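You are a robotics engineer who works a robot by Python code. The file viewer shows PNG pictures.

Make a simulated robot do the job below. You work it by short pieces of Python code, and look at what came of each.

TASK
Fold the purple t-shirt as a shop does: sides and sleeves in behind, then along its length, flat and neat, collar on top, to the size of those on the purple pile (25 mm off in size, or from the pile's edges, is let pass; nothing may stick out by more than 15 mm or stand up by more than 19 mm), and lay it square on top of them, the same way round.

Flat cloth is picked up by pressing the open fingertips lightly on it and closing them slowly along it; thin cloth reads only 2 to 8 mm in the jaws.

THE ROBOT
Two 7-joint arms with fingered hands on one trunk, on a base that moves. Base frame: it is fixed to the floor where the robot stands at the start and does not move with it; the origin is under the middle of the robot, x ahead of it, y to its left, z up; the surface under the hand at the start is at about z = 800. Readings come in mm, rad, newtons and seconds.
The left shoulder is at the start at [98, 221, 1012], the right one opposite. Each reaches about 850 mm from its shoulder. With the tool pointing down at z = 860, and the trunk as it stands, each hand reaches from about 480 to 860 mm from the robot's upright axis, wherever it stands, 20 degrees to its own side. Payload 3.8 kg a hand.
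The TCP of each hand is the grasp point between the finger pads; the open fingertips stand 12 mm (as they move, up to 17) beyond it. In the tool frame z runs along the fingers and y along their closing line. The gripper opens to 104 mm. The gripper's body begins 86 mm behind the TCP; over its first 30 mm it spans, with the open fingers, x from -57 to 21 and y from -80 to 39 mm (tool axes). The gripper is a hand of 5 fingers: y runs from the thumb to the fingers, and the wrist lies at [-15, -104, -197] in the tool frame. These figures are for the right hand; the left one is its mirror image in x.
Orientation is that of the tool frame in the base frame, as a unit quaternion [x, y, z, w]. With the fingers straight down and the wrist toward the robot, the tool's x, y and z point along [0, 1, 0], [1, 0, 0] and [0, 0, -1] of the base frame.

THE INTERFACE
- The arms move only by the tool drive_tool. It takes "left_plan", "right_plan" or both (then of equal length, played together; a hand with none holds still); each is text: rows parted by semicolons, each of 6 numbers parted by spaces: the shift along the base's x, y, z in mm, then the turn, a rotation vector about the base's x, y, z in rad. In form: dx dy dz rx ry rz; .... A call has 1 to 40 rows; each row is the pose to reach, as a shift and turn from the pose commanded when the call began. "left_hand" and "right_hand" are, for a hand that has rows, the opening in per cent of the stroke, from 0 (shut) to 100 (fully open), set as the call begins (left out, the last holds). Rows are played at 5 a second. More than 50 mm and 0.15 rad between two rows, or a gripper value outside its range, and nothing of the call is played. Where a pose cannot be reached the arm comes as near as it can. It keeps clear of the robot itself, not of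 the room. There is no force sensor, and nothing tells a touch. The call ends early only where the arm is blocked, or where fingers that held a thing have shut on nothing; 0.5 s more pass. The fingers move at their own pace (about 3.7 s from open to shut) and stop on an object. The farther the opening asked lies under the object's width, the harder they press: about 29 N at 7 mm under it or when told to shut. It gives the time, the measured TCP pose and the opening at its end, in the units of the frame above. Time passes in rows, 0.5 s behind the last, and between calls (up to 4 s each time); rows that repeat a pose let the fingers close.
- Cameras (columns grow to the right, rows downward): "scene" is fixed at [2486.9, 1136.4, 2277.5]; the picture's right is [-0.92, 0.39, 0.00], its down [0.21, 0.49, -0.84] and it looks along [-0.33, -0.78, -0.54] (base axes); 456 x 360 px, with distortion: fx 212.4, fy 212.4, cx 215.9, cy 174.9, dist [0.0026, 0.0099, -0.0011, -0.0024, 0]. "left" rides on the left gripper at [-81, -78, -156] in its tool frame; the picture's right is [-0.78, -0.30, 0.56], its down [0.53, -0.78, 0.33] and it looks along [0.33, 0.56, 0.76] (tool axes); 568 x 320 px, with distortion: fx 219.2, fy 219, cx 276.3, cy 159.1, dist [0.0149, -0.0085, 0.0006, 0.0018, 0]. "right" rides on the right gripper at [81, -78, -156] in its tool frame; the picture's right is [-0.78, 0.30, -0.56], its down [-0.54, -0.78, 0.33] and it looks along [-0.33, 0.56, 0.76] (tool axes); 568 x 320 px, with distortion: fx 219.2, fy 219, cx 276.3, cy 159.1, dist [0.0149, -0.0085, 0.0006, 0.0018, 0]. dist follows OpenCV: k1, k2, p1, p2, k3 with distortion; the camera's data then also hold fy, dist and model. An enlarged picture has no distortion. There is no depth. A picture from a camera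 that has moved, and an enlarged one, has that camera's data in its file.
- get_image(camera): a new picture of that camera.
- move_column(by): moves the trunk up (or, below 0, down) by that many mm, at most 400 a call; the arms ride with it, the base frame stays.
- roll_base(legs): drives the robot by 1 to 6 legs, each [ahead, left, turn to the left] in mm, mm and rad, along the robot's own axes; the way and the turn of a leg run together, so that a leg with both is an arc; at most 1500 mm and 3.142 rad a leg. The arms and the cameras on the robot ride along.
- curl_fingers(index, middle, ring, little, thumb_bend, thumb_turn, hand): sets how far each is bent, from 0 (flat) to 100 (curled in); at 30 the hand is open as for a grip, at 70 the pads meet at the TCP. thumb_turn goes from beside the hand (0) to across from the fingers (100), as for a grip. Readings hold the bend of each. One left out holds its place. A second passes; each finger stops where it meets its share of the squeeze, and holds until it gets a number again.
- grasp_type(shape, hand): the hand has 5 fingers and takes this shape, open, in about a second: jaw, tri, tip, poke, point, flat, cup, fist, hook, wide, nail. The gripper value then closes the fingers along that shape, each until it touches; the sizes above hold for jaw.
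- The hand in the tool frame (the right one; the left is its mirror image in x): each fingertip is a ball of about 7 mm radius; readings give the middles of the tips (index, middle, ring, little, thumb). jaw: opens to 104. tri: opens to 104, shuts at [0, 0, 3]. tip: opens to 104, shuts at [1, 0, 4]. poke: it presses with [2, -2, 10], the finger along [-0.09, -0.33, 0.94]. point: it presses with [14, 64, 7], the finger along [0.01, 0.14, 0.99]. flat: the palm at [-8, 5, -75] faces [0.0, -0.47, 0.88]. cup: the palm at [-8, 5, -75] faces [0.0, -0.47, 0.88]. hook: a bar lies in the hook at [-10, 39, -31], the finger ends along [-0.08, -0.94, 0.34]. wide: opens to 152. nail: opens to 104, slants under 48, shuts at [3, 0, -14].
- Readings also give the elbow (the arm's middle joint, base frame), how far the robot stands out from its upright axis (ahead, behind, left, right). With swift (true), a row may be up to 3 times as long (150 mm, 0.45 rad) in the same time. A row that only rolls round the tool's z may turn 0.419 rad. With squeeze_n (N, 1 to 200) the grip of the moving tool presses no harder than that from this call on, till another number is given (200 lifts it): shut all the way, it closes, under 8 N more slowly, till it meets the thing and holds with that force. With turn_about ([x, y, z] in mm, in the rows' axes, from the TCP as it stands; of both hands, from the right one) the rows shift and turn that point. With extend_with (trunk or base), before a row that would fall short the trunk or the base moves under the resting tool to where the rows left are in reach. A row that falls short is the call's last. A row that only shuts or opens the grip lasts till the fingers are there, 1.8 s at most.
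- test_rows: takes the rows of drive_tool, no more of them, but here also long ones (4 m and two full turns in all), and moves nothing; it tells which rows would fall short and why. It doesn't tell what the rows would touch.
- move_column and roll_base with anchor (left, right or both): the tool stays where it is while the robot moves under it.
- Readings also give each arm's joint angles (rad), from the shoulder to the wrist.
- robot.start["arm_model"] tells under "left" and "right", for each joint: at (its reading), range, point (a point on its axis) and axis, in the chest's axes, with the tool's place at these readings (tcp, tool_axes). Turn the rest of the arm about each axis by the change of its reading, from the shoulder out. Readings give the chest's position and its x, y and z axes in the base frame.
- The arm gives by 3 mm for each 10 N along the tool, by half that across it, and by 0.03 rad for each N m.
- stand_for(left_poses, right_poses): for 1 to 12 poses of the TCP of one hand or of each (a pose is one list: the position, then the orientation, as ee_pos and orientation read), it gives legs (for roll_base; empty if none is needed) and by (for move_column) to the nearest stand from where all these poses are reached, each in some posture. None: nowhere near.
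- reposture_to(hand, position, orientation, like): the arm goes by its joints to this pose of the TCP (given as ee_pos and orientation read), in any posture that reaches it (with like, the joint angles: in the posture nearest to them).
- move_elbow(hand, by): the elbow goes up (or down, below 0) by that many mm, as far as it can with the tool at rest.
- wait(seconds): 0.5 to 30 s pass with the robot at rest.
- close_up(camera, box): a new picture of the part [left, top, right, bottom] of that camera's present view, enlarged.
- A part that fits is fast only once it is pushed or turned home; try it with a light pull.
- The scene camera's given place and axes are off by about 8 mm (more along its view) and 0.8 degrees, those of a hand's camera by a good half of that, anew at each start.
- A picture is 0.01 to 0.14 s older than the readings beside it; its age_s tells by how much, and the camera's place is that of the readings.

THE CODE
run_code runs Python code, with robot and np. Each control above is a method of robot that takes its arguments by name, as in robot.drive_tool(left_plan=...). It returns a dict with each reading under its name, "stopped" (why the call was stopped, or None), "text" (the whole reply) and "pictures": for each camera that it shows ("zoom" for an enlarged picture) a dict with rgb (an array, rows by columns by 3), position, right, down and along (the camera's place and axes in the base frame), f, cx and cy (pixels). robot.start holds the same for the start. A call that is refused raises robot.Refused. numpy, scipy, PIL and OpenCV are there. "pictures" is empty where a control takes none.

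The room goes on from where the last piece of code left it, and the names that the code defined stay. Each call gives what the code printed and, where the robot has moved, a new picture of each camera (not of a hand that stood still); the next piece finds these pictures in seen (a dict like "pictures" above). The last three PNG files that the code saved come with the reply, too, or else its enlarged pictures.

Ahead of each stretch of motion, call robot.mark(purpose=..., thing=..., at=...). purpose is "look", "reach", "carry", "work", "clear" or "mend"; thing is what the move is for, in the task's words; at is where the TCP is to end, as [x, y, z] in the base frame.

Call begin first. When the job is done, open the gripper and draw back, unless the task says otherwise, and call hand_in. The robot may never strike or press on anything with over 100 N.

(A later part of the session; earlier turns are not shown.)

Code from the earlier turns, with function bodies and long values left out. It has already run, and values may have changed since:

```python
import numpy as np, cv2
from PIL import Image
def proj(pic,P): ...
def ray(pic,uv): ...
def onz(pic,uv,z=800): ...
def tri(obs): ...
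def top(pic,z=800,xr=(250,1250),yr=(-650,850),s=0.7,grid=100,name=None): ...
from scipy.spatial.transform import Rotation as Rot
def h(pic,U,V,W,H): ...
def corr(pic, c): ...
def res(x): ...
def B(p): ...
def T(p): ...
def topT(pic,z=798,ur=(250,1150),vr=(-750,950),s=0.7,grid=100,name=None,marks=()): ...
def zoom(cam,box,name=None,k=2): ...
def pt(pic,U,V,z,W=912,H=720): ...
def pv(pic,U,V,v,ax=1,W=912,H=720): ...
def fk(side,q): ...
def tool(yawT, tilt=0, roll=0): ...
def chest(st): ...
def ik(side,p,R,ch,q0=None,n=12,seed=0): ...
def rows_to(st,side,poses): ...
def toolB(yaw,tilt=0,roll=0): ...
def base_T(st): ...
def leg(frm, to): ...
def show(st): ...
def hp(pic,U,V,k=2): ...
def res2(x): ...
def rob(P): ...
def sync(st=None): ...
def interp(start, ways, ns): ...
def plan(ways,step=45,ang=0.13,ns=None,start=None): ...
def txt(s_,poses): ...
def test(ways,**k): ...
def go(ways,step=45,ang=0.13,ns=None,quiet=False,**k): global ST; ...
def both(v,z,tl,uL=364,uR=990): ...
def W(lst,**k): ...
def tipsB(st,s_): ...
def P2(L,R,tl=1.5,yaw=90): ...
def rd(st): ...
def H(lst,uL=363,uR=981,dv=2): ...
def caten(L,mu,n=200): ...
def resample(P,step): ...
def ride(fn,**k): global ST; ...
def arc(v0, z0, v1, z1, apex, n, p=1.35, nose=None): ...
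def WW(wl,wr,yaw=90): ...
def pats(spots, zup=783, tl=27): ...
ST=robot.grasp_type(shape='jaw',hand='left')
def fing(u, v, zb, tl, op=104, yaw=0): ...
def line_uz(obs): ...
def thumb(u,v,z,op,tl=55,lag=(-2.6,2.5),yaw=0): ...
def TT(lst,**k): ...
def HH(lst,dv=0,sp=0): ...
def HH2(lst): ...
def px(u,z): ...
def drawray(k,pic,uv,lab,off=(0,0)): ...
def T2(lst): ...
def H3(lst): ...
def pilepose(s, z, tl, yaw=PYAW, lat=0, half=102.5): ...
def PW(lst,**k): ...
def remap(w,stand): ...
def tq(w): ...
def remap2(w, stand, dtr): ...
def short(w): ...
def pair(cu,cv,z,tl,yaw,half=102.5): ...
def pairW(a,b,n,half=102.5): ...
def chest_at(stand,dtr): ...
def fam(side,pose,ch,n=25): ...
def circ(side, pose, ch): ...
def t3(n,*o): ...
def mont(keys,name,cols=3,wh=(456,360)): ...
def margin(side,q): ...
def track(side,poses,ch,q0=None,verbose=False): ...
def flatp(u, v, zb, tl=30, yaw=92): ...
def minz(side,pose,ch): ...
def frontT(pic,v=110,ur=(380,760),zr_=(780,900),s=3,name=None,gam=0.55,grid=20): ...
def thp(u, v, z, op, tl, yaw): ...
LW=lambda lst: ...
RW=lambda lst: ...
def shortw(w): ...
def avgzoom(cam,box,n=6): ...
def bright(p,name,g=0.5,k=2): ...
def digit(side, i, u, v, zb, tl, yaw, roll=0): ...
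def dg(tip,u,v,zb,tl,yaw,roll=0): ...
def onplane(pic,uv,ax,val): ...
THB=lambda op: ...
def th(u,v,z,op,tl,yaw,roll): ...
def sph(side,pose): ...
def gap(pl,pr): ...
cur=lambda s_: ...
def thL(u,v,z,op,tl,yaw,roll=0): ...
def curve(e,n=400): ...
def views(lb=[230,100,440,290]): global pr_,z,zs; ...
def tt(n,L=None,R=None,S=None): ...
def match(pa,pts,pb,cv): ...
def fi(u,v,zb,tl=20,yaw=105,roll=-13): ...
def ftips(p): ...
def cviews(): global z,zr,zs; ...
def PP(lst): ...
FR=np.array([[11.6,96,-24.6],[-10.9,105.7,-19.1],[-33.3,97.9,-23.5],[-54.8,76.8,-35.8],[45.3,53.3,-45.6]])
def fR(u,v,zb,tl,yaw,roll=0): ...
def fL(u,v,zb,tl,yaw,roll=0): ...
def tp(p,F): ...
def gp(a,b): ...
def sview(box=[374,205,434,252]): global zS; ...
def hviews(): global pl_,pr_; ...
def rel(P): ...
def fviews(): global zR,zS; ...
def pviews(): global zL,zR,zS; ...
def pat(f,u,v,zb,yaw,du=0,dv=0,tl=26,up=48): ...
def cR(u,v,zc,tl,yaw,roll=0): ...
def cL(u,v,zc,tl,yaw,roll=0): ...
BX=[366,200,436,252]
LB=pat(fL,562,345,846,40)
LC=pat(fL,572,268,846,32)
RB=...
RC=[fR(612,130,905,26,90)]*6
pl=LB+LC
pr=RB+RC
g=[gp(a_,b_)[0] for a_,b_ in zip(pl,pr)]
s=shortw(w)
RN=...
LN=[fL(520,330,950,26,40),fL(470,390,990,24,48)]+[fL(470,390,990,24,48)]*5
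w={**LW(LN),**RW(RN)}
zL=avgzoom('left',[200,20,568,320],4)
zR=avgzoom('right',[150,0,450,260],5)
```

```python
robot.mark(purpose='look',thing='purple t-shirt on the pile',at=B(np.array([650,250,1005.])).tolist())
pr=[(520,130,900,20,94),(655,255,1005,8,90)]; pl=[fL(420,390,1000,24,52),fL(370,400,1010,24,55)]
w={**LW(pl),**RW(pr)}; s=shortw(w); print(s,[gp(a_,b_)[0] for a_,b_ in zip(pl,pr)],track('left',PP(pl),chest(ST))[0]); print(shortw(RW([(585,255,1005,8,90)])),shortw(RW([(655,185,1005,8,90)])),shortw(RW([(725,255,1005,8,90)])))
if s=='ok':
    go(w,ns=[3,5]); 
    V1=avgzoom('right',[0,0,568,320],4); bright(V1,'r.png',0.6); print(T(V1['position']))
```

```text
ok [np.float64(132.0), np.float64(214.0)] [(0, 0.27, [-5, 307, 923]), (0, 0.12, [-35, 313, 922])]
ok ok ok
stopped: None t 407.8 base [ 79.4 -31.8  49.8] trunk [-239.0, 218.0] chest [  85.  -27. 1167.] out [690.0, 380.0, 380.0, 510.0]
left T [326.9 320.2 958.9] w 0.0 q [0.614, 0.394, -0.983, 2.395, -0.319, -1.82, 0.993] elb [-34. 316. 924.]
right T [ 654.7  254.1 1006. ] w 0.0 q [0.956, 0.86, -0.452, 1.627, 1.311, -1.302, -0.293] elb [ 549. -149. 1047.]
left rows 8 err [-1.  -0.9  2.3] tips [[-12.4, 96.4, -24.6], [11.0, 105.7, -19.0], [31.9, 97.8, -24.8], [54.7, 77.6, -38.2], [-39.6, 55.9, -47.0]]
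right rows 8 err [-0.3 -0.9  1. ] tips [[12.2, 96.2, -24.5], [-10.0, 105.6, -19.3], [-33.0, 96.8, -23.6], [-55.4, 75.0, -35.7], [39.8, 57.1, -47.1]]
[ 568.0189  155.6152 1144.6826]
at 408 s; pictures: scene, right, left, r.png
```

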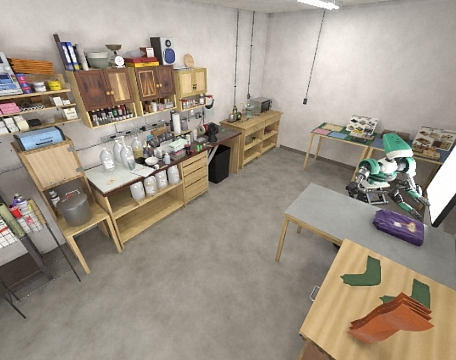

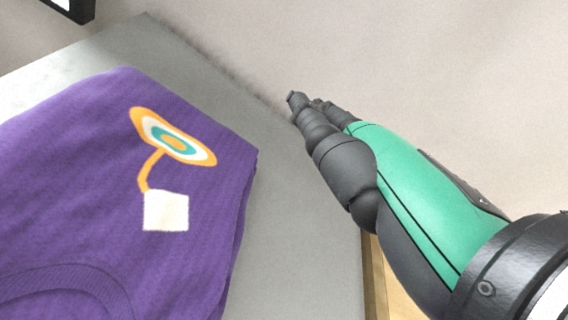

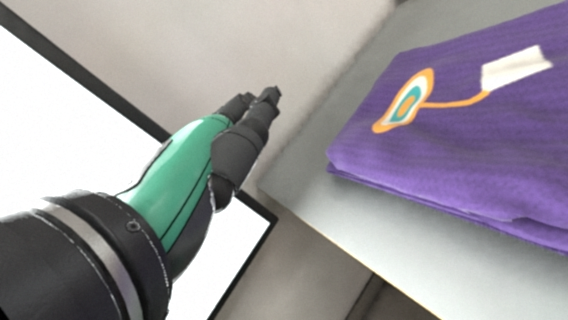

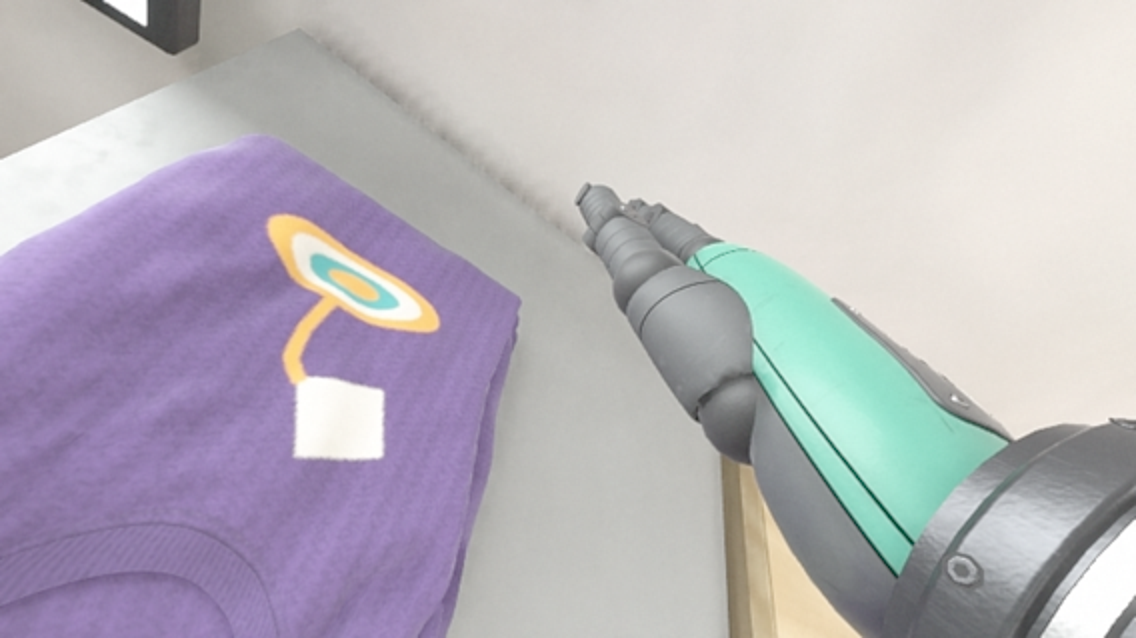

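```python
def tiles(cam,xs,ys,w=150,h=84,n=4):
    return [avgzoom(cam,[x,y,x+w,y+h],n) for x in xs for y in ys]
XS=[0,140]; YS=[0,78,157,236]
TA=tiles('right',XS,YS)
w=RW([(655,150,1005,8,90)]); s=shortw(w); print(s)
if s=='ok':
    go(w,ns=[4],quiet=True); TB=tiles('right',XS,YS)
    V2=avgzoom('right',[0,0,568,320],4); bright(V2,'r.png',0.6); print(T(V2['position']))
```

```text
ok
[ 568.2638   50.89   1143.8707]
at 409 s; pictures: scene, right, r.png
```

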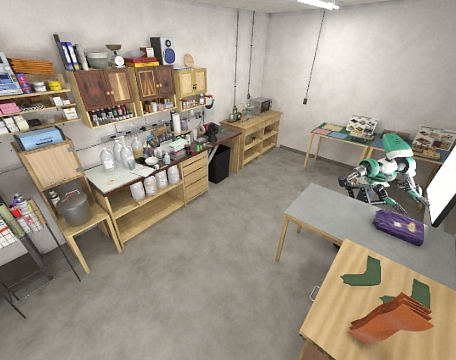

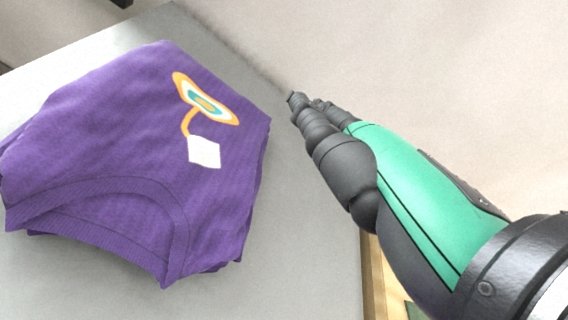

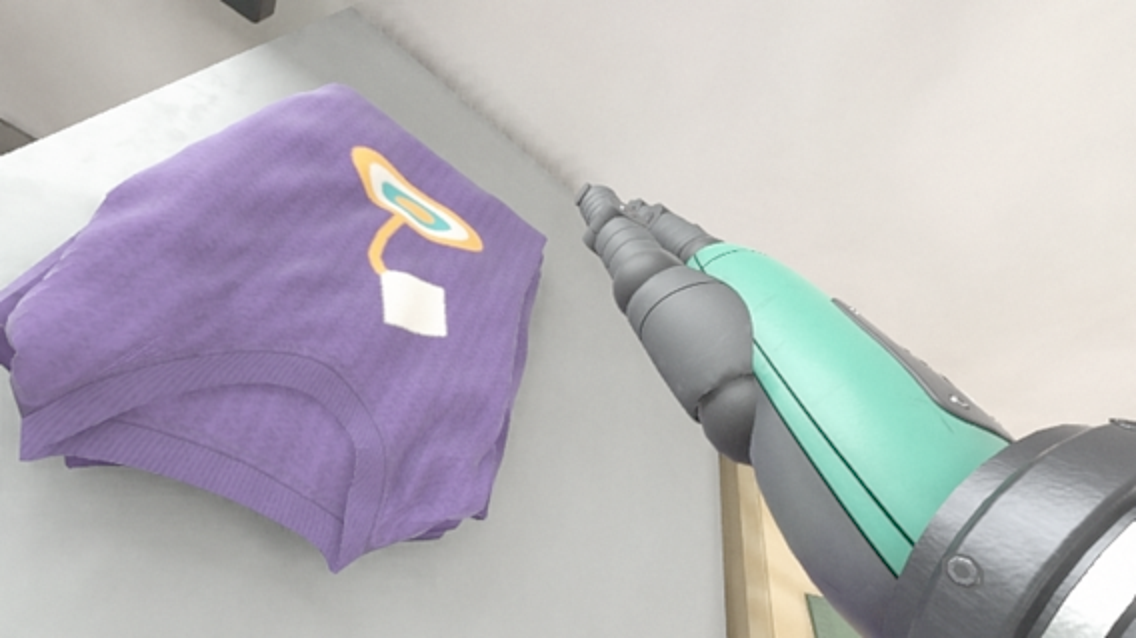

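```python
w=RW([(630,50,1005,8,90)]); s=shortw(w); print(s)
if s=='ok':
    go(w,ns=[4],quiet=True); TC=tiles('right',XS,YS)
    V3=avgzoom('right',[0,0,568,320],4); print(T(V3['position']))
from scipy import ndimage as ndi
UR=(385,735);VR=(50,475);SS=1.0
us=np.arange(UR[1],UR[0],-SS); vs=np.arange(VR[1],VR[0],-SS); VV,UU=np.meshgrid(vs,us)
def prep(t):
    g=t['rgb'].astype(np.float32).mean(2); g=np.log(g+5); g=cv2.GaussianBlur(g,(0,0),1.2); return g-cv2.GaussianBlur(g,(0,0),14)
def warp(TT,G,z):
    P=B(np.stack([UU,VV,np.broadcast_to(z,UU.shape).astype(float)],-1)); out=np.zeros(UU.shape,np.float32); best=np.full(UU.shape,-1e9)
    for t,g in zip(TT,G):
        uv=np.nan_to_num(proj(t,P),nan=-1e4).astype(np.float32)
        m=np.minimum(np.minimum(uv[...,0],g.shape[1]-1-uv[...,0]),np.minimum(uv[...,1],g.shape[0]-1-uv[...,1]))
        im=cv2.remap(g,uv[...,0],uv[...,1],cv2.INTER_LINEAR); k=m>best; out[k]=im[k]; best[k]=m[k]
    return out,best>0
def ncc(a,b,s=5):
    f=lambda x:cv2.GaussianBlur(x,(0,0),s)
    ma,mb=f(a),f(b); return (f(a*b)-ma*mb)/np.sqrt(np.maximum((f(a*a)-ma*ma)*(f(b*b)-mb*mb),1e-14))
def sweep(sets,zs_):
    Gs=[[prep(t) for t in TT] for TT in sets]; C=[]
    for z_ in zs_:
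        W=[warp(TT,G,z_) for TT,G in zip(sets,Gs)]; num=0;den=0
        for i in range(len(W)-1):
            m=(W[i][1]&W[i+1][1]).astype(np.float32); num=num+ncc(W[i][0],W[i+1][0])*m; den=den+m
        C.append(num/np.maximum(den,1))
    return np.array(C)
ZZ=np.arange(785,885,1.0)
C=sweep([TA,TB,TC],ZZ)
Cs=ndi.gaussian_filter(C,(0.7,2,2)); H=ZZ[Cs.argmax(0)]; Q=Cs.max(0)
def hshow(H,Q,name,lo=825,hi=875,q=0.3):
    im=cv2.applyColorMap(np.clip((H-lo)/(hi-lo)*255,0,255).astype(np.uint8),cv2.COLORMAP_JET)[...,::-1].copy(); im[Q<q]=0
    im=cv2.resize(im,None,fx=2.4,fy=2.4,interpolation=cv2.INTER_NEAREST)
    for u_ in range(400,735,50): cv2.putText(im,str(u_),(2,int((UR[1]-u_)*2.4)),0,0.5,(255,255,255),1)
    for v_ in range(100,475,50): cv2.putText(im,str(v_),(int((VR[1]-v_)*2.4),14),0,0.5,(255,255,255),1)
    Image.fromarray(im).save(name)
hshow(H,Q,'h.png')
np.set_printoptions(linewidth=200)
print(np.where(Q>0.3,H,0)[5::20,5::20].astype(int))
```

```text
ok
[ 542.9142  -49.3336 1144.1922]
[[785 785 785 785 785 788 807 802 815 809 814 814 816 822 821 823 828 826 785 793   0]
 [798 804 815 816 794 807 835 857 818 826 830 833 834 836 837 833 834 833 785 785   0]
 [829 807 817 850 823 833 833 835 839 842 845 847 853 842 850 848 839 803 801 785 787]
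 [830 852 868 829 832 840 844 844 845 847 852 853 856 854 851 856 849 849 800 787 785]
 [831 831 834 837 839 842 844 849 850 850 850 850 853 858 851 850 846 841 827 815 789]
 [832 834 836 836 837 838 842 845 847 848 849 848 850 854 857 852 845 836 833 830 788]
 [832 836 838 838 839 840 843 846 847 846 847 846 844 849 851 847 848 837 830 827 789]
 [830 832 840 842 839 839 842 841 844 845 844 850 850 851 846 842 840 834 831 829 790]
 [829 833 838 840 836 835 837 839 842 848 847 853 854 854 848 839 837 833 831 828 788]
 [829 833 836 827 831 832 838 840 843 847 846 847 849 852 847 841 839 834 832 822 789]
 [828 834 833 835 832 831 838 840 845 846 845 846 847 848 847 843 839 838 833 817 790]
 [830 835 841 837 842 836 841 839 841 844 846 845 848 850 849 845 844 839 833 803 791]
 [828 837 842 848 849 849 854 849 847 844 843 845 847 849 851 853 851 846 834 794 790]
 [879 838 845 851 855 851 855 853 853 854 855 849 854 858 857 858 855 853 840   0   0]
 [862 839 844 854 857 857 858 860 856 855 859 861 862 863 862 859 856 857   0   0   0]
 [832 842 846 842 851 842 854 857 858 859 860 862 861 861 860 853 851   0   0   0   0]
 [794 806 815 829 839 831 858 836 839 843 853 857 857 859 855 840   0   0   0   0   0]
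 [786 801 813 819 825 863 870 871 871 872 872 837 873 874 874 819   0   0   0   0   0]]
at 410 s; pictures: scene, right, h.png
```

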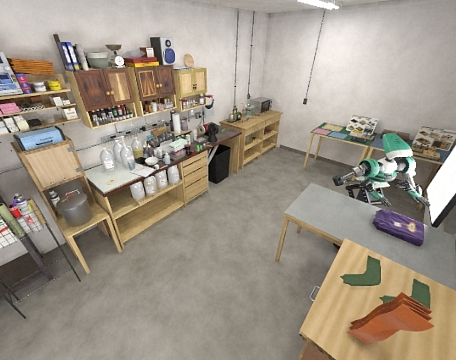

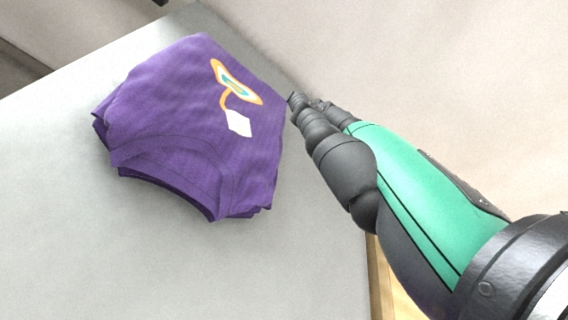

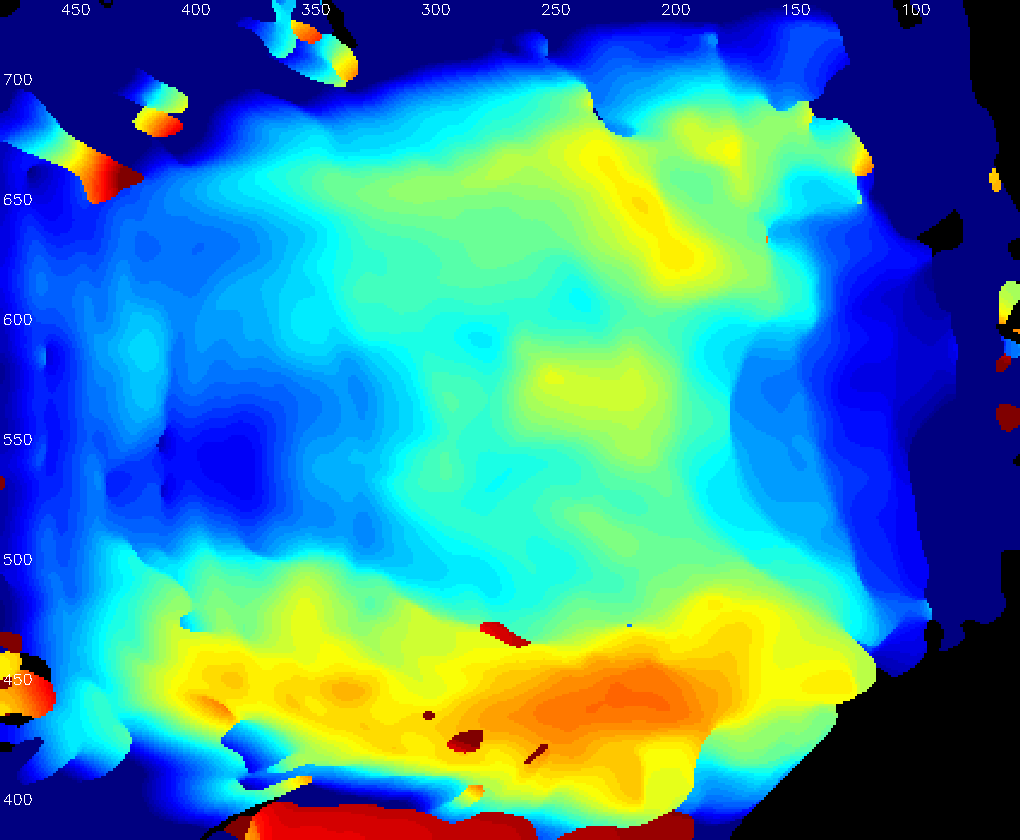

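```python
zL=avgzoom('left',[310,100,568,270],6); bright(zL,'l.png',0.8,k=2); print(T(zL['position']))
zR=avgzoom('right',[80,25,220,160],6); bright(zR,'r.png',0.6,k=2)
Hs=ndi.median_filter(np.where(Q>0.3,H,846),15)
im=np.zeros(UU.shape+(3,),np.uint8); P=B(np.stack([UU,VV,np.full(UU.shape,838.)],-1)); uv=proj(V2,P).astype(np.float32)
im=cv2.remap(V2['rgb'],uv[...,0],uv[...,1],cv2.INTER_CUBIC); Image.fromarray(cv2.resize((255*(im/255.)**.6).astype(np.uint8),None,fx=2.4,fy=2.4)).save('t.png')
```

```text
[ 311.7591  161.7258 1074.5964]
at 410 s; pictures: l.png, r.png, t.png
```

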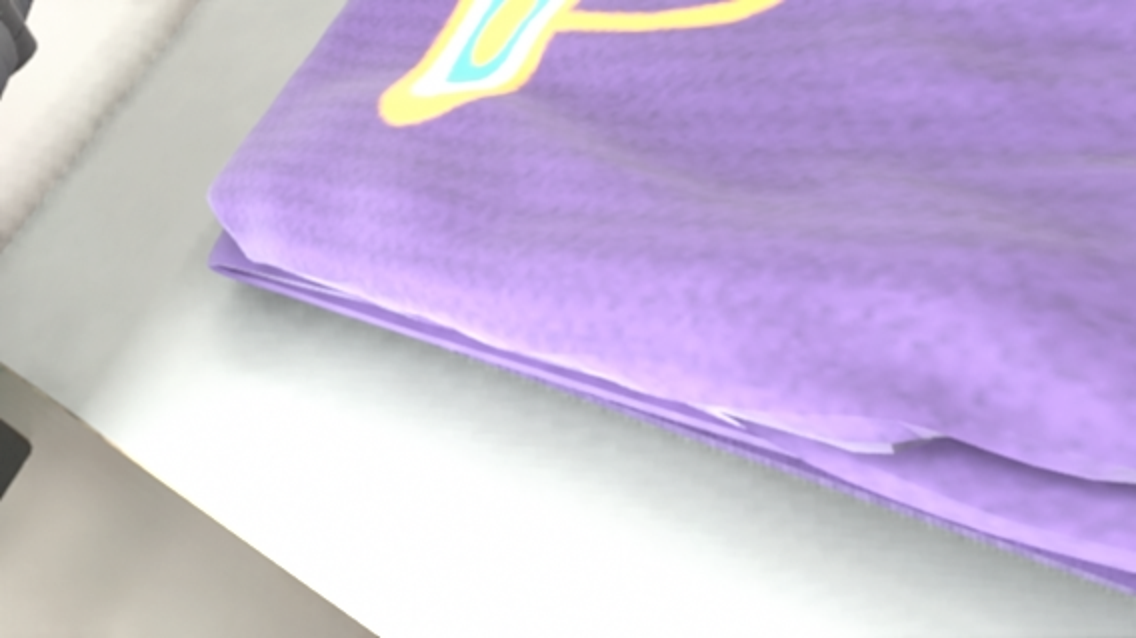

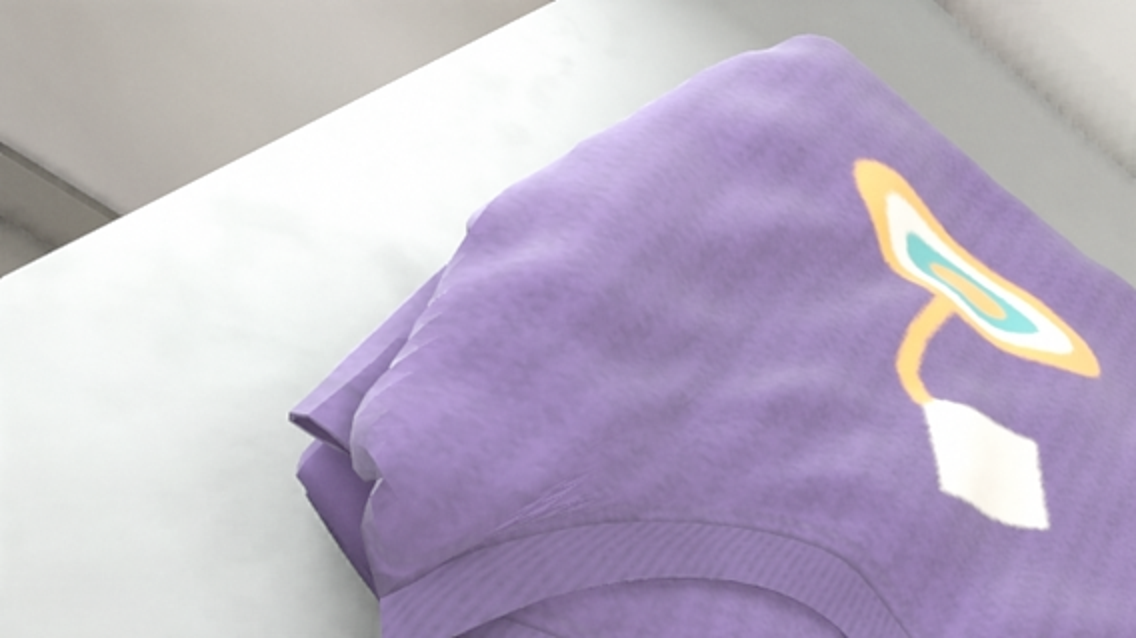

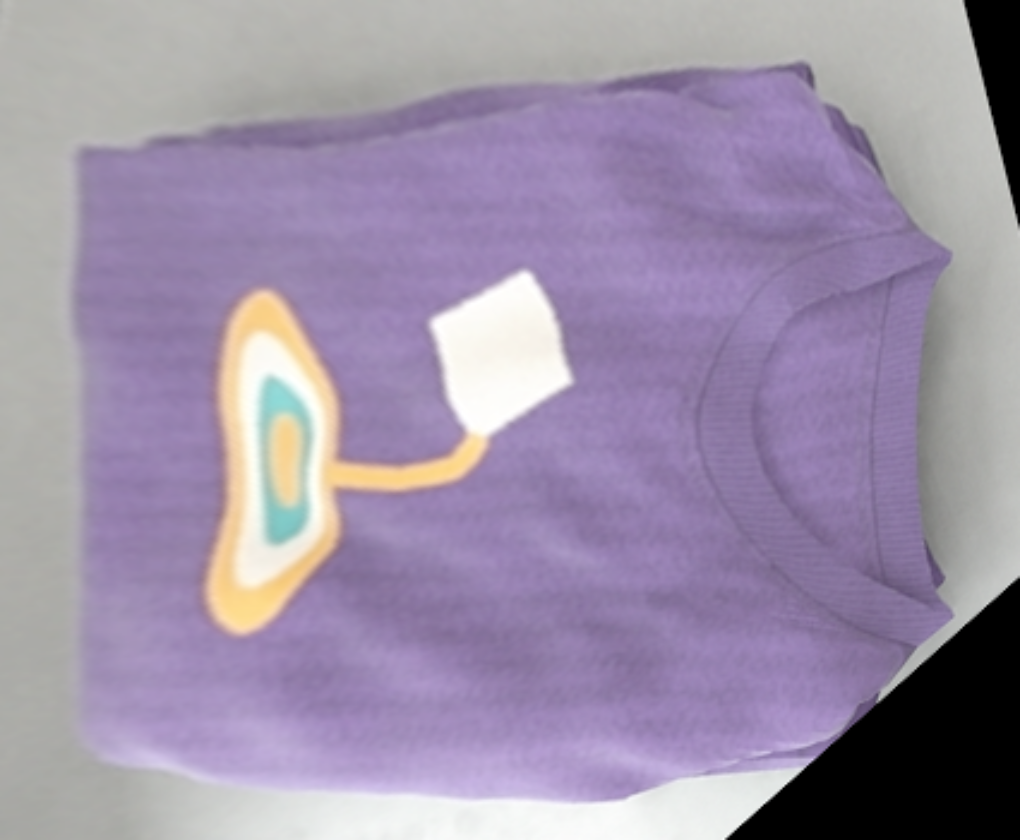

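```python
def rel2(P,o=np.array([699,142]),ax=93.7):
    a_=np.radians(ax); d=P[:2]-o; return int(round(d@[np.cos(a_),np.sin(a_)])),int(round(d@[np.sin(a_),-np.cos(a_)]))
for n,pts,zz_ in [('roll',[(1100,482),(890,452),(740,410),(600,378),(450,330),(250,260),(210,200)],850),('hem',[(1136,572),(1000,535),(850,487),(740,425)],842),('pile top',[(1136,578),(800,468),(600,397),(450,345),(215,265)],825),('pile low',[(1136,592),(800,478),(600,407),(450,352)],808)]:
    print(n,[rel2(onplane(zL,hp(0,*a_),2,zz_)) for a_ in pts])
# right camera (from inside): silhouettes
for n,pic,pts,zz_ in [('near sil',zR,[(290,415),(445,265),(470,215),(580,145),(700,75),(800,35)],850)]:
    for zz_ in (835,845,855): print(n,zz_,[rel2(onplane(pic,hp(0,*a_),2,zz_)) for a_ in pts])
print('pile corner',rel2(onplane(zR,hp(0,297,472),2,812)))
zF=avgzoom('right',[215,85,305,225],6); bright(zF,'r.png',0.6,k=2)
```

```text
roll [(64, -272), (90, -277), (115, -276), (144, -277), (187, -273), (275, -264), (317, -238)]
hem [(58, -284), (74, -284), (95, -283), (116, -276)]
pile top [(59, -277), (108, -275), (153, -270), (200, -266), (318, -257)]
pile low [(59, -273), (112, -270), (159, -266), (210, -261)]
near sil 835 [(4, -282), (79, -285), (103, -291), (162, -286), (240, -276), (311, -261)]
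near sil 845 [(-2, -278), (70, -281), (94, -287), (151, -282), (226, -273), (295, -258)]
near sil 855 [(-8, -275), (62, -277), (85, -283), (140, -278), (213, -269), (279, -255)]
pile corner (2, -279)
at 410 s; pictures: r.png
```

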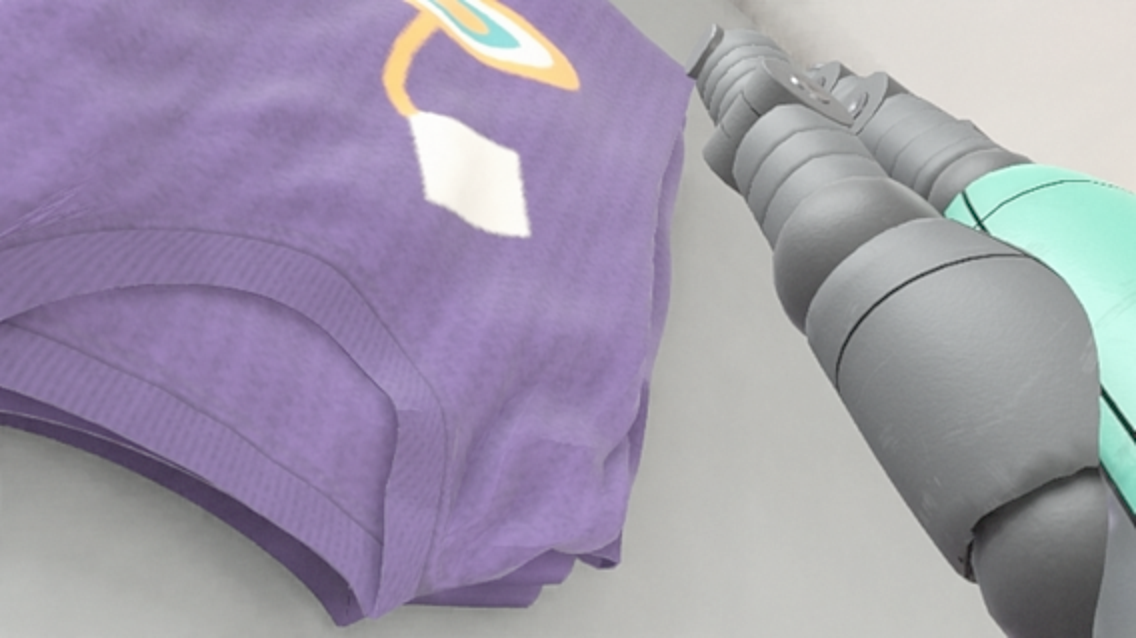

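```python
def sil(p,ufun=lambda v:440-0.045*(v-200)):
    im=p['rgb'].astype(float); pur=(im[...,2]-im[...,1])/(im.sum(2)+1)*3; m=ndi.binary_opening(pur>0.2,iterations=1)
    out=[]
    for c in range(0,m.shape[1],2):
        r=np.nonzero(m[:,c])[0]
        if len(r)==0: continue
        d=T(ray(p,(c,r[0]-0.5)));o=T(p['position'])
        P=o+d*(440-o[0])/d[0]; P=o+d*(ufun(P[1])-o[0])/d[0]; out.append(P[1:])
    out=np.array(out); g=np.arange(120,441,20); return dict(zip(g.tolist(),np.interp(g,out[:,0],out[:,1]).round(0).astype(int).tolist()))
zS=avgzoom('scene',BX,8); bright(zS,'s.png',0.6,k=2); S0=sil(zS); print(S0)
def nedge(v): return 699-0.0647*(v-142)-272
def press(f,u,v,zb,yaw,tl=27,du=0,roll=0,hold=3):
    return [f(u-du,v,zb+52,tl,yaw,roll),f(u-du,v,zb+30,tl,yaw,roll),f(u,v,zb+12,tl,yaw,roll),f(u,v,zb,tl,yaw,roll),f(u,v,zb,tl,yaw,roll),f(u,v,zb+50,tl,yaw,roll)]
for v in (215,290,365,432):
    q=press(fR,nedge(v)+27,v,830,94); print(v,tp(q[3],FR),shortw(RW(q))[:120],gap((T(ST['left_ee_pos']),Rot.from_quat(ST['left_orientation']).as_matrix()),PP([q[0]])[0]))
```

```text
{120: 859, 140: 862, 160: 865, 180: 869, 200: 877, 220: 875, 240: 872, 260: 872, 280: 871, 300: 870, 320: 869, 340: 866, 360: 867, 380: 864, 400: 860, 420: 856, 440: 829}
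215 [[428, 202, 837], [449, 215, 837], [472, 208, 837], [495, 185, 839], [397, 153, 837]] ok (np.float64(169.40293555508185), 18, 15)
290 [[423, 277, 837], [444, 290, 837], [467, 283, 837], [491, 260, 839], [392, 228, 837]] ok (np.float64(129.1774065278429), 18, 18)
365 [[418, 352, 837], [440, 365, 837], [463, 358, 837], [486, 335, 839], [388, 303, 837]] ok (np.float64(97.52774203304753), 18, 18)
432 [[414, 419, 837], [435, 432, 837], [458, 425, 837], [481, 402, 839], [383, 370, 837]] ok (np.float64(69.82794834913645), 13, 18)
at 410 s; pictures: scene, s.png
```

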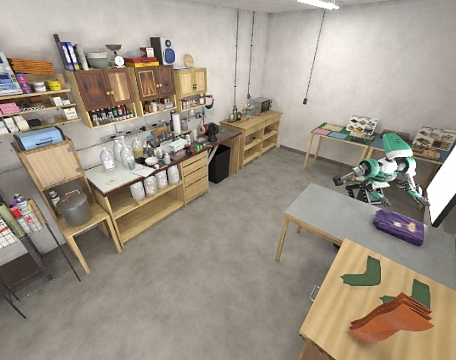

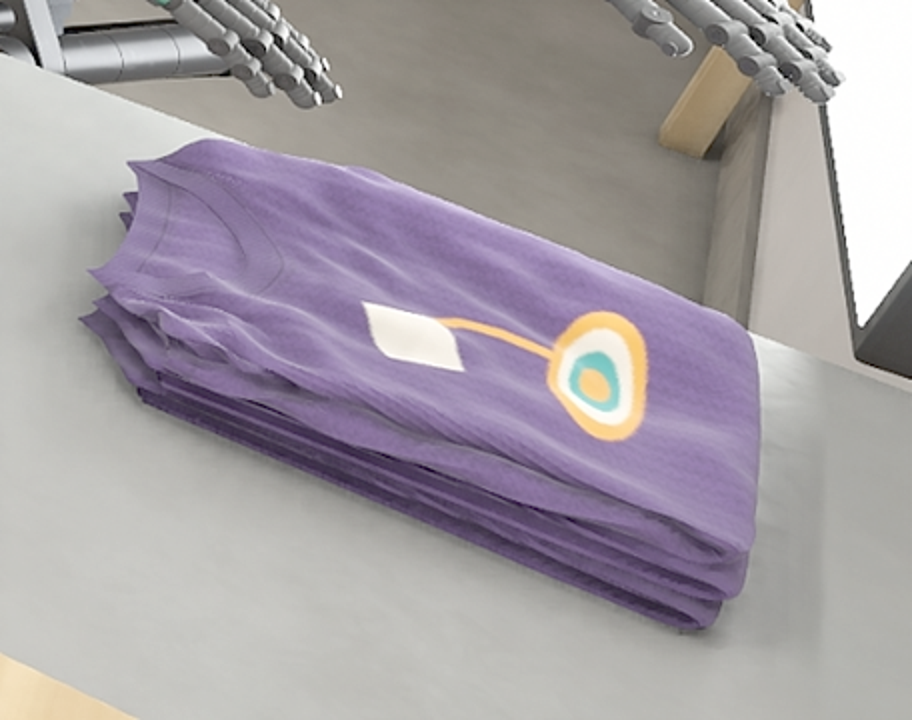

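```python
robot.mark(purpose='work',thing='purple t-shirt, crease the near fold',at=B(np.array([445,185,772.])).tolist())
q=[(520,110,920,20,93)]+press(fR,nedge(270)+25,270,829,94)
w=RW(q); s=shortw(w); print(s)
if s=='ok':
    go(RW(q[:-1]),ns=[4,4,1,1,2,4]); rd(ST)
    zL=avgzoom('left',[310,100,568,270],4); bright(zL,'l0.png',0.8,k=2)
    go(RW([q[-1]]),ns=[3],quiet=True)
    zL=avgzoom('left',[310,100,568,270],4); bright(zL,'l.png',0.8,k=2)
    zS=avgzoom('scene',BX,8); bright(zS,'s.png',0.6,k=2); print(S0); print(sil(zS))
```

```text
ok
stopped: None t 414.1 base [ 79.4 -31.9  49.8] trunk [-239.0, 218.0] chest [  84.  -27. 1167.] out [530.0, 380.0, 380.0, 430.0]
left T [326.8 319.8 959. ] w 0.0 q [0.616, 0.394, -0.984, 2.393, -0.321, -1.822, 0.991] elb [-33. 315. 923.]
right T [438.5 184.6 778.5] w 0.0 q [-0.347, 0.506, -0.054, 2.154, 1.14, -0.632, -0.822] elb [ 328. -299.  920.]
right rows 16 err [-0.3  0.7  7.5] tips [[11.2, 96.5, -25.3], [-11.6, 107.1, -20.2], [-32.8, 98.2, -23.7], [-54.6, 76.2, -37.1], [41.7, 55.9, -47.0]]
left [326.8 319.8 959. ] lag [-1.2 -1.2  2.4] w 0.0 rot [-0.004  0.002 -0.001] tipz [1013.3 1012.  1014.1 1018.2 1017.6] [0.0, 0.0, 0.0, 0.0, 71.0, 0.0]
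right [438.5 184.6 778.5] lag [-0.3  0.7  7.5] w 0.0 rot [ 0.023 -0.007 -0.01 ] tipz [839.4 840.1 839.2 840.7 839. ] [0.0, 0.0, 0.0, 0.0, 70.0, 0.0]
{120: 859, 140: 862, 160: 865, 180: 869, 200: 877, 220: 875, 240: 872, 260: 872, 280: 871, 300: 870, 320: 869, 340: 866, 360: 867, 380: 864, 400: 860, 420: 856, 440: 829}
{120: 856, 140: 858, 160: 864, 180: 862, 200: 856, 220: 853, 240: 862, 260: 863, 280: 870, 300: 870, 320: 869, 340: 866, 360: 865, 380: 864, 400: 862, 420: 856, 440: 823}
at 415 s; pictures: scene, right, l0.png, l.png, s.png
```

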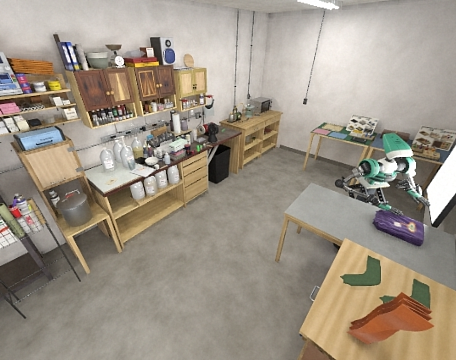

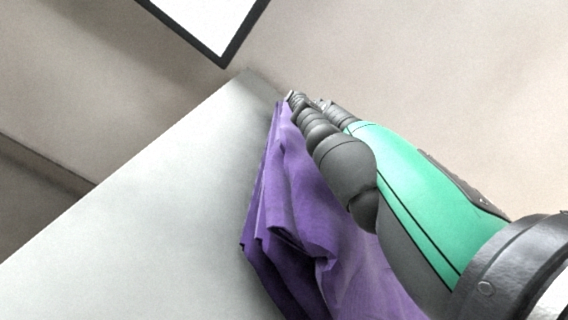

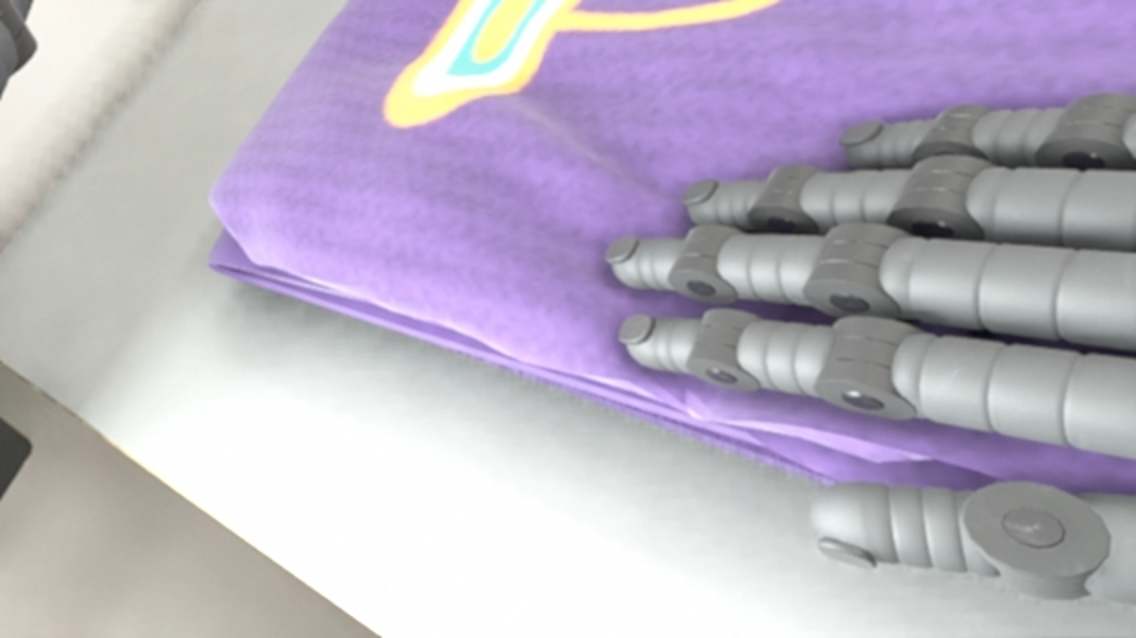

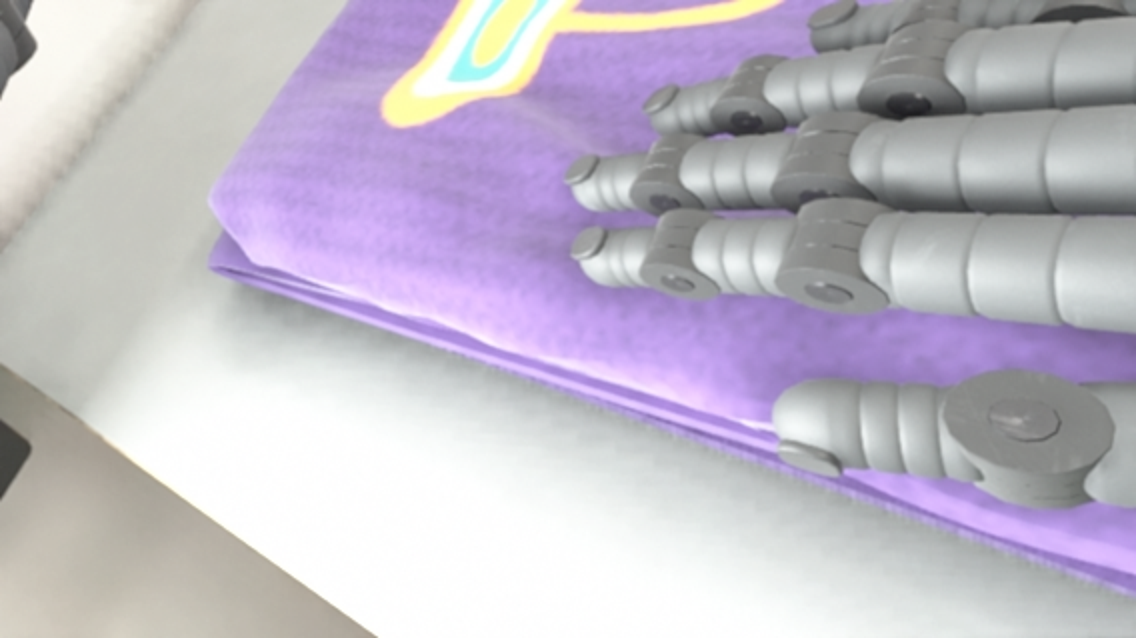

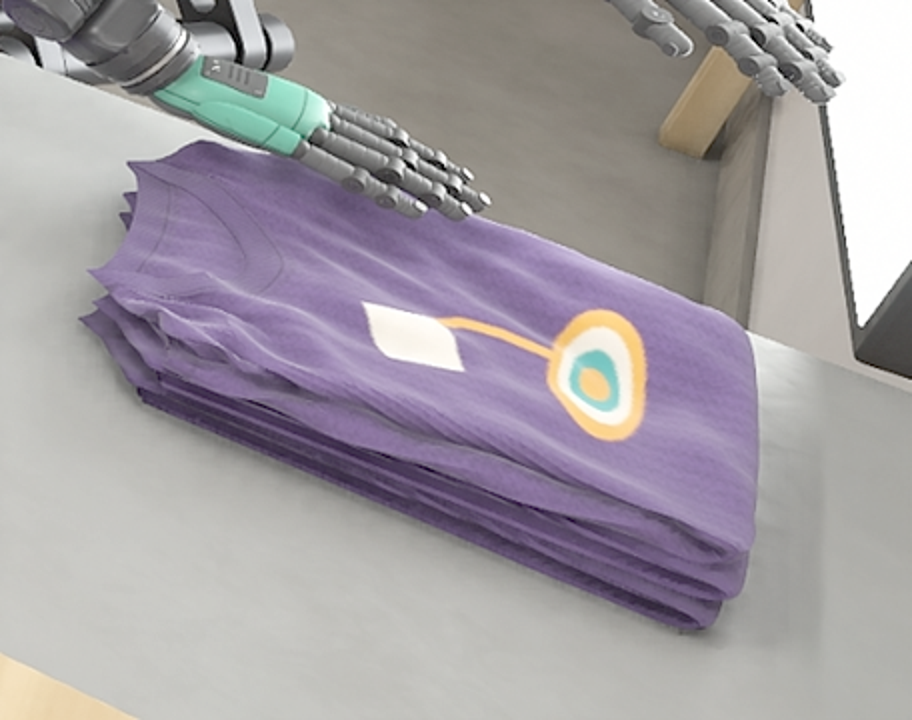

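```python
robot.mark(purpose='work',thing='purple t-shirt, smooth toward the far side',at=B(np.array([630,200,790.])).tolist())
w=RW([fR(540,280,895,25,92),fR(636,290,885,24,90)]); s=shortw(w); print(s)
if s=='ok':
    go(w,ns=[3,3],quiet=True)
    zS=avgzoom('scene',BX,8); bright(zS,'s.png',0.6,k=2); print(S0); S1=sil(zS); print(S1)
    zL=avgzoom('left',[310,40,568,270],4); bright(zL,'l.png',0.8,k=2)
```

```text
ok
{120: 859, 140: 862, 160: 865, 180: 869, 200: 877, 220: 875, 240: 872, 260: 872, 280: 871, 300: 870, 320: 869, 340: 866, 360: 867, 380: 864, 400: 860, 420: 856, 440: 829}
{120: 762, 140: 858, 160: 865, 180: 866, 200: 875, 220: 875, 240: 871, 260: 869, 280: 870, 300: 870, 320: 869, 340: 866, 360: 865, 380: 864, 400: 862, 420: 856, 440: 823}
at 417 s; pictures: scene, right, s.png, l.png
```

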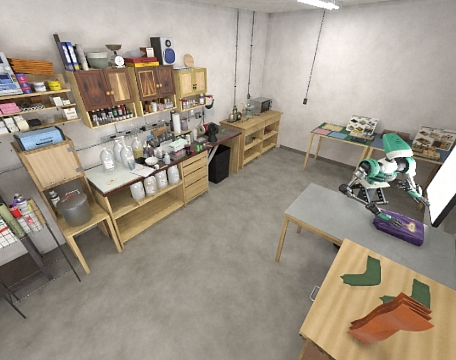

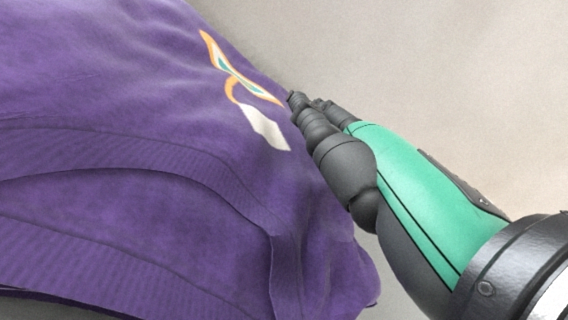

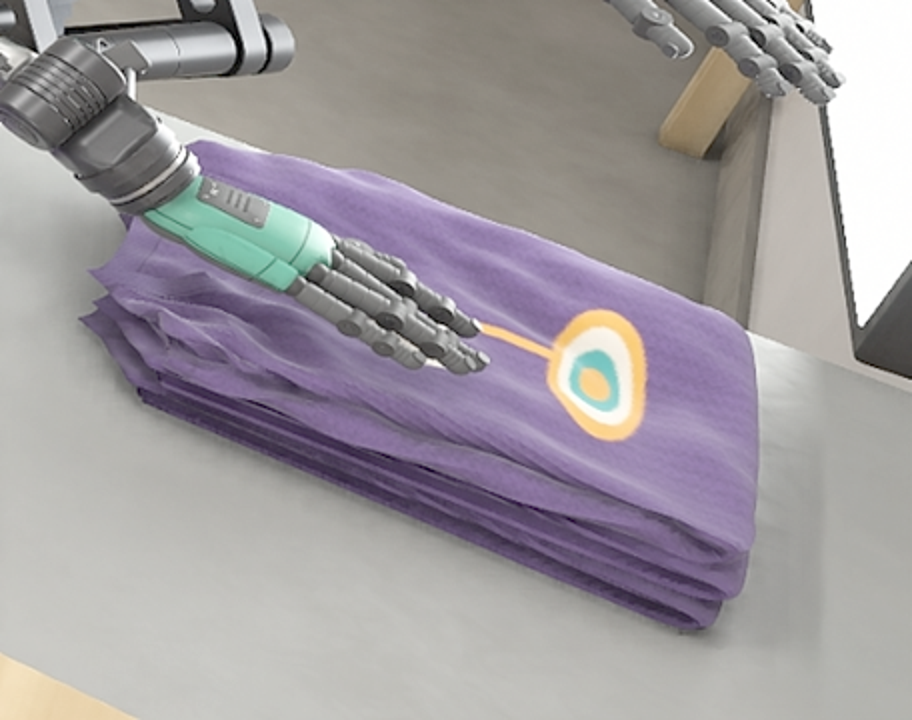

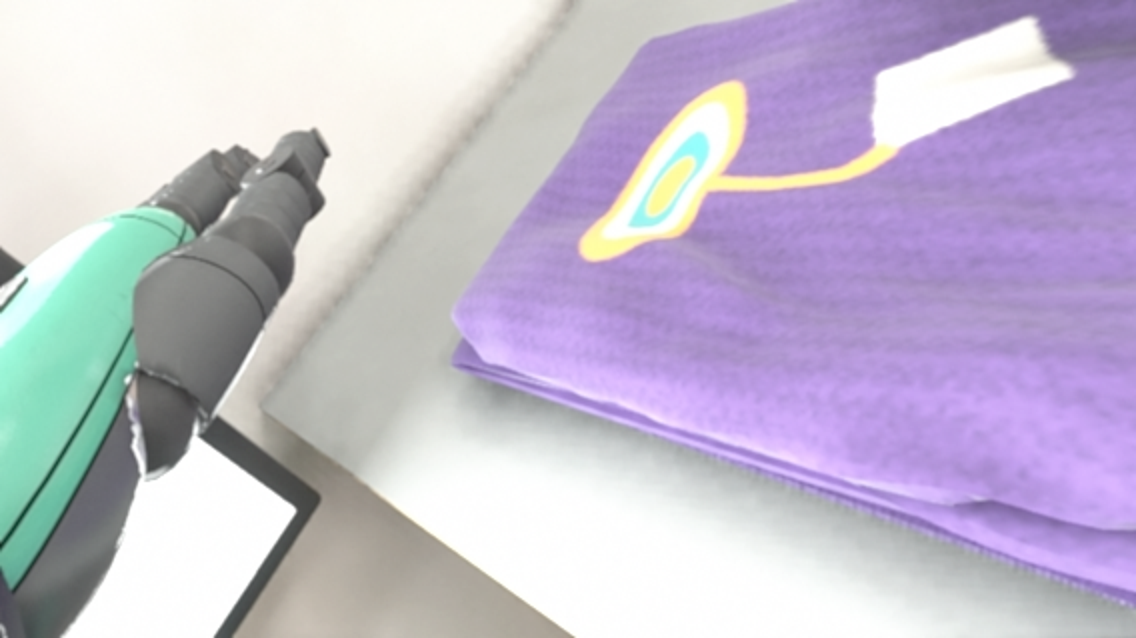

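```python
q=[fR(626,290,852,25,90,-4),fR(626,290,841,25,90,-4),fR(641,290,841,25,90,-4),fR(641,290,841,25,90,-4),fR(642,300,885,25,90,-2)]
w=RW(q); s=shortw(w); print(s,tp(q[1],FR))
if s=='ok':
    go(RW(q[:-1]),ns=[2,2,4,1]); rd(ST)
    zS=avgzoom('scene',BX,8); bright(zS,'s0.png',0.6,k=2); print(S1); print(sil(zS))
    go(RW(q[-1:]),ns=[3],quiet=True)
    zS=avgzoom('scene',BX,8); bright(zS,'s.png',0.6,k=2); S2=sil(zS); print(S2)
    zL=avgzoom('left',[310,40,568,270],4); bright(zL,'l.png',0.8,k=2)
```

```text
ok [[603, 280, 847], [626, 290, 848], [648, 280, 850], [669, 255, 854], [568, 233, 846]]
stopped: None t 419.4 base [ 79.4 -31.9  49.8] trunk [-239.0, 218.0] chest [  85.  -27. 1167.] out [620.0, 380.0, 380.0, 450.0]
left T [327.2 320.2 958.8] w 0.0 q [0.616, 0.394, -0.984, 2.393, -0.321, -1.82, 0.991] elb [-33. 315. 924.]
right T [631.3 201.6 786. ] w 96.0 q [0.089, 0.595, 0.021, 1.695, 1.34, -0.789, -0.944] elb [ 419. -229.  920.]
right rows 9 err [-0.1 -1.   0.6] tips [[11.1, 95.9, -26.1], [-11.1, 106.0, -18.7], [-33.4, 97.3, -23.5], [-55.2, 77.1, -38.2], [41.6, 56.2, -47.2]]
left [327.2 320.2 958.8] lag [-0.8 -0.8  2.2] w 0.0 rot [-0.006  0.003 -0.001] tipz [1013.  1011.6 1013.7 1017.9 1017.3] [0.0, 0.0, 0.0, 0.0, 71.0, 0.0]
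right [631.3 201.6 786. ] lag [-0.1 -1.   0.6] w 96.0 rot [ 0.002 -0.004 -0.008] tipz [842.5 841.6 843.8 849.9 842.7] [0.0, 0.0, 0.0, 0.0, 32.0, 0.0]
{120: 762, 140: 858, 160: 865, 180: 866, 200: 875, 220: 875, 240: 871, 260: 869, 280: 870, 300: 870, 320: 869, 340: 866, 360: 865, 380: 864, 400: 862, 420: 856, 440: 823}
{120: 856, 140: 857, 160: 864, 180: 866, 200: 875, 220: 875, 240: 871, 260: 869, 280: 869, 300: 870, 320: 870, 340: 866, 360: 867, 380: 864, 400: 863, 420: 857, 440: 837}
{120: 759, 140: 857, 160: 864, 180: 866, 200: 874, 220: 875, 240: 871, 260: 869, 280: 869, 300: 871, 320: 869, 340: 866, 360: 865, 380: 864, 400: 862, 420: 856, 440: 823}
at 421 s; pictures: scene, right, s0.png, s.png, l.png
```

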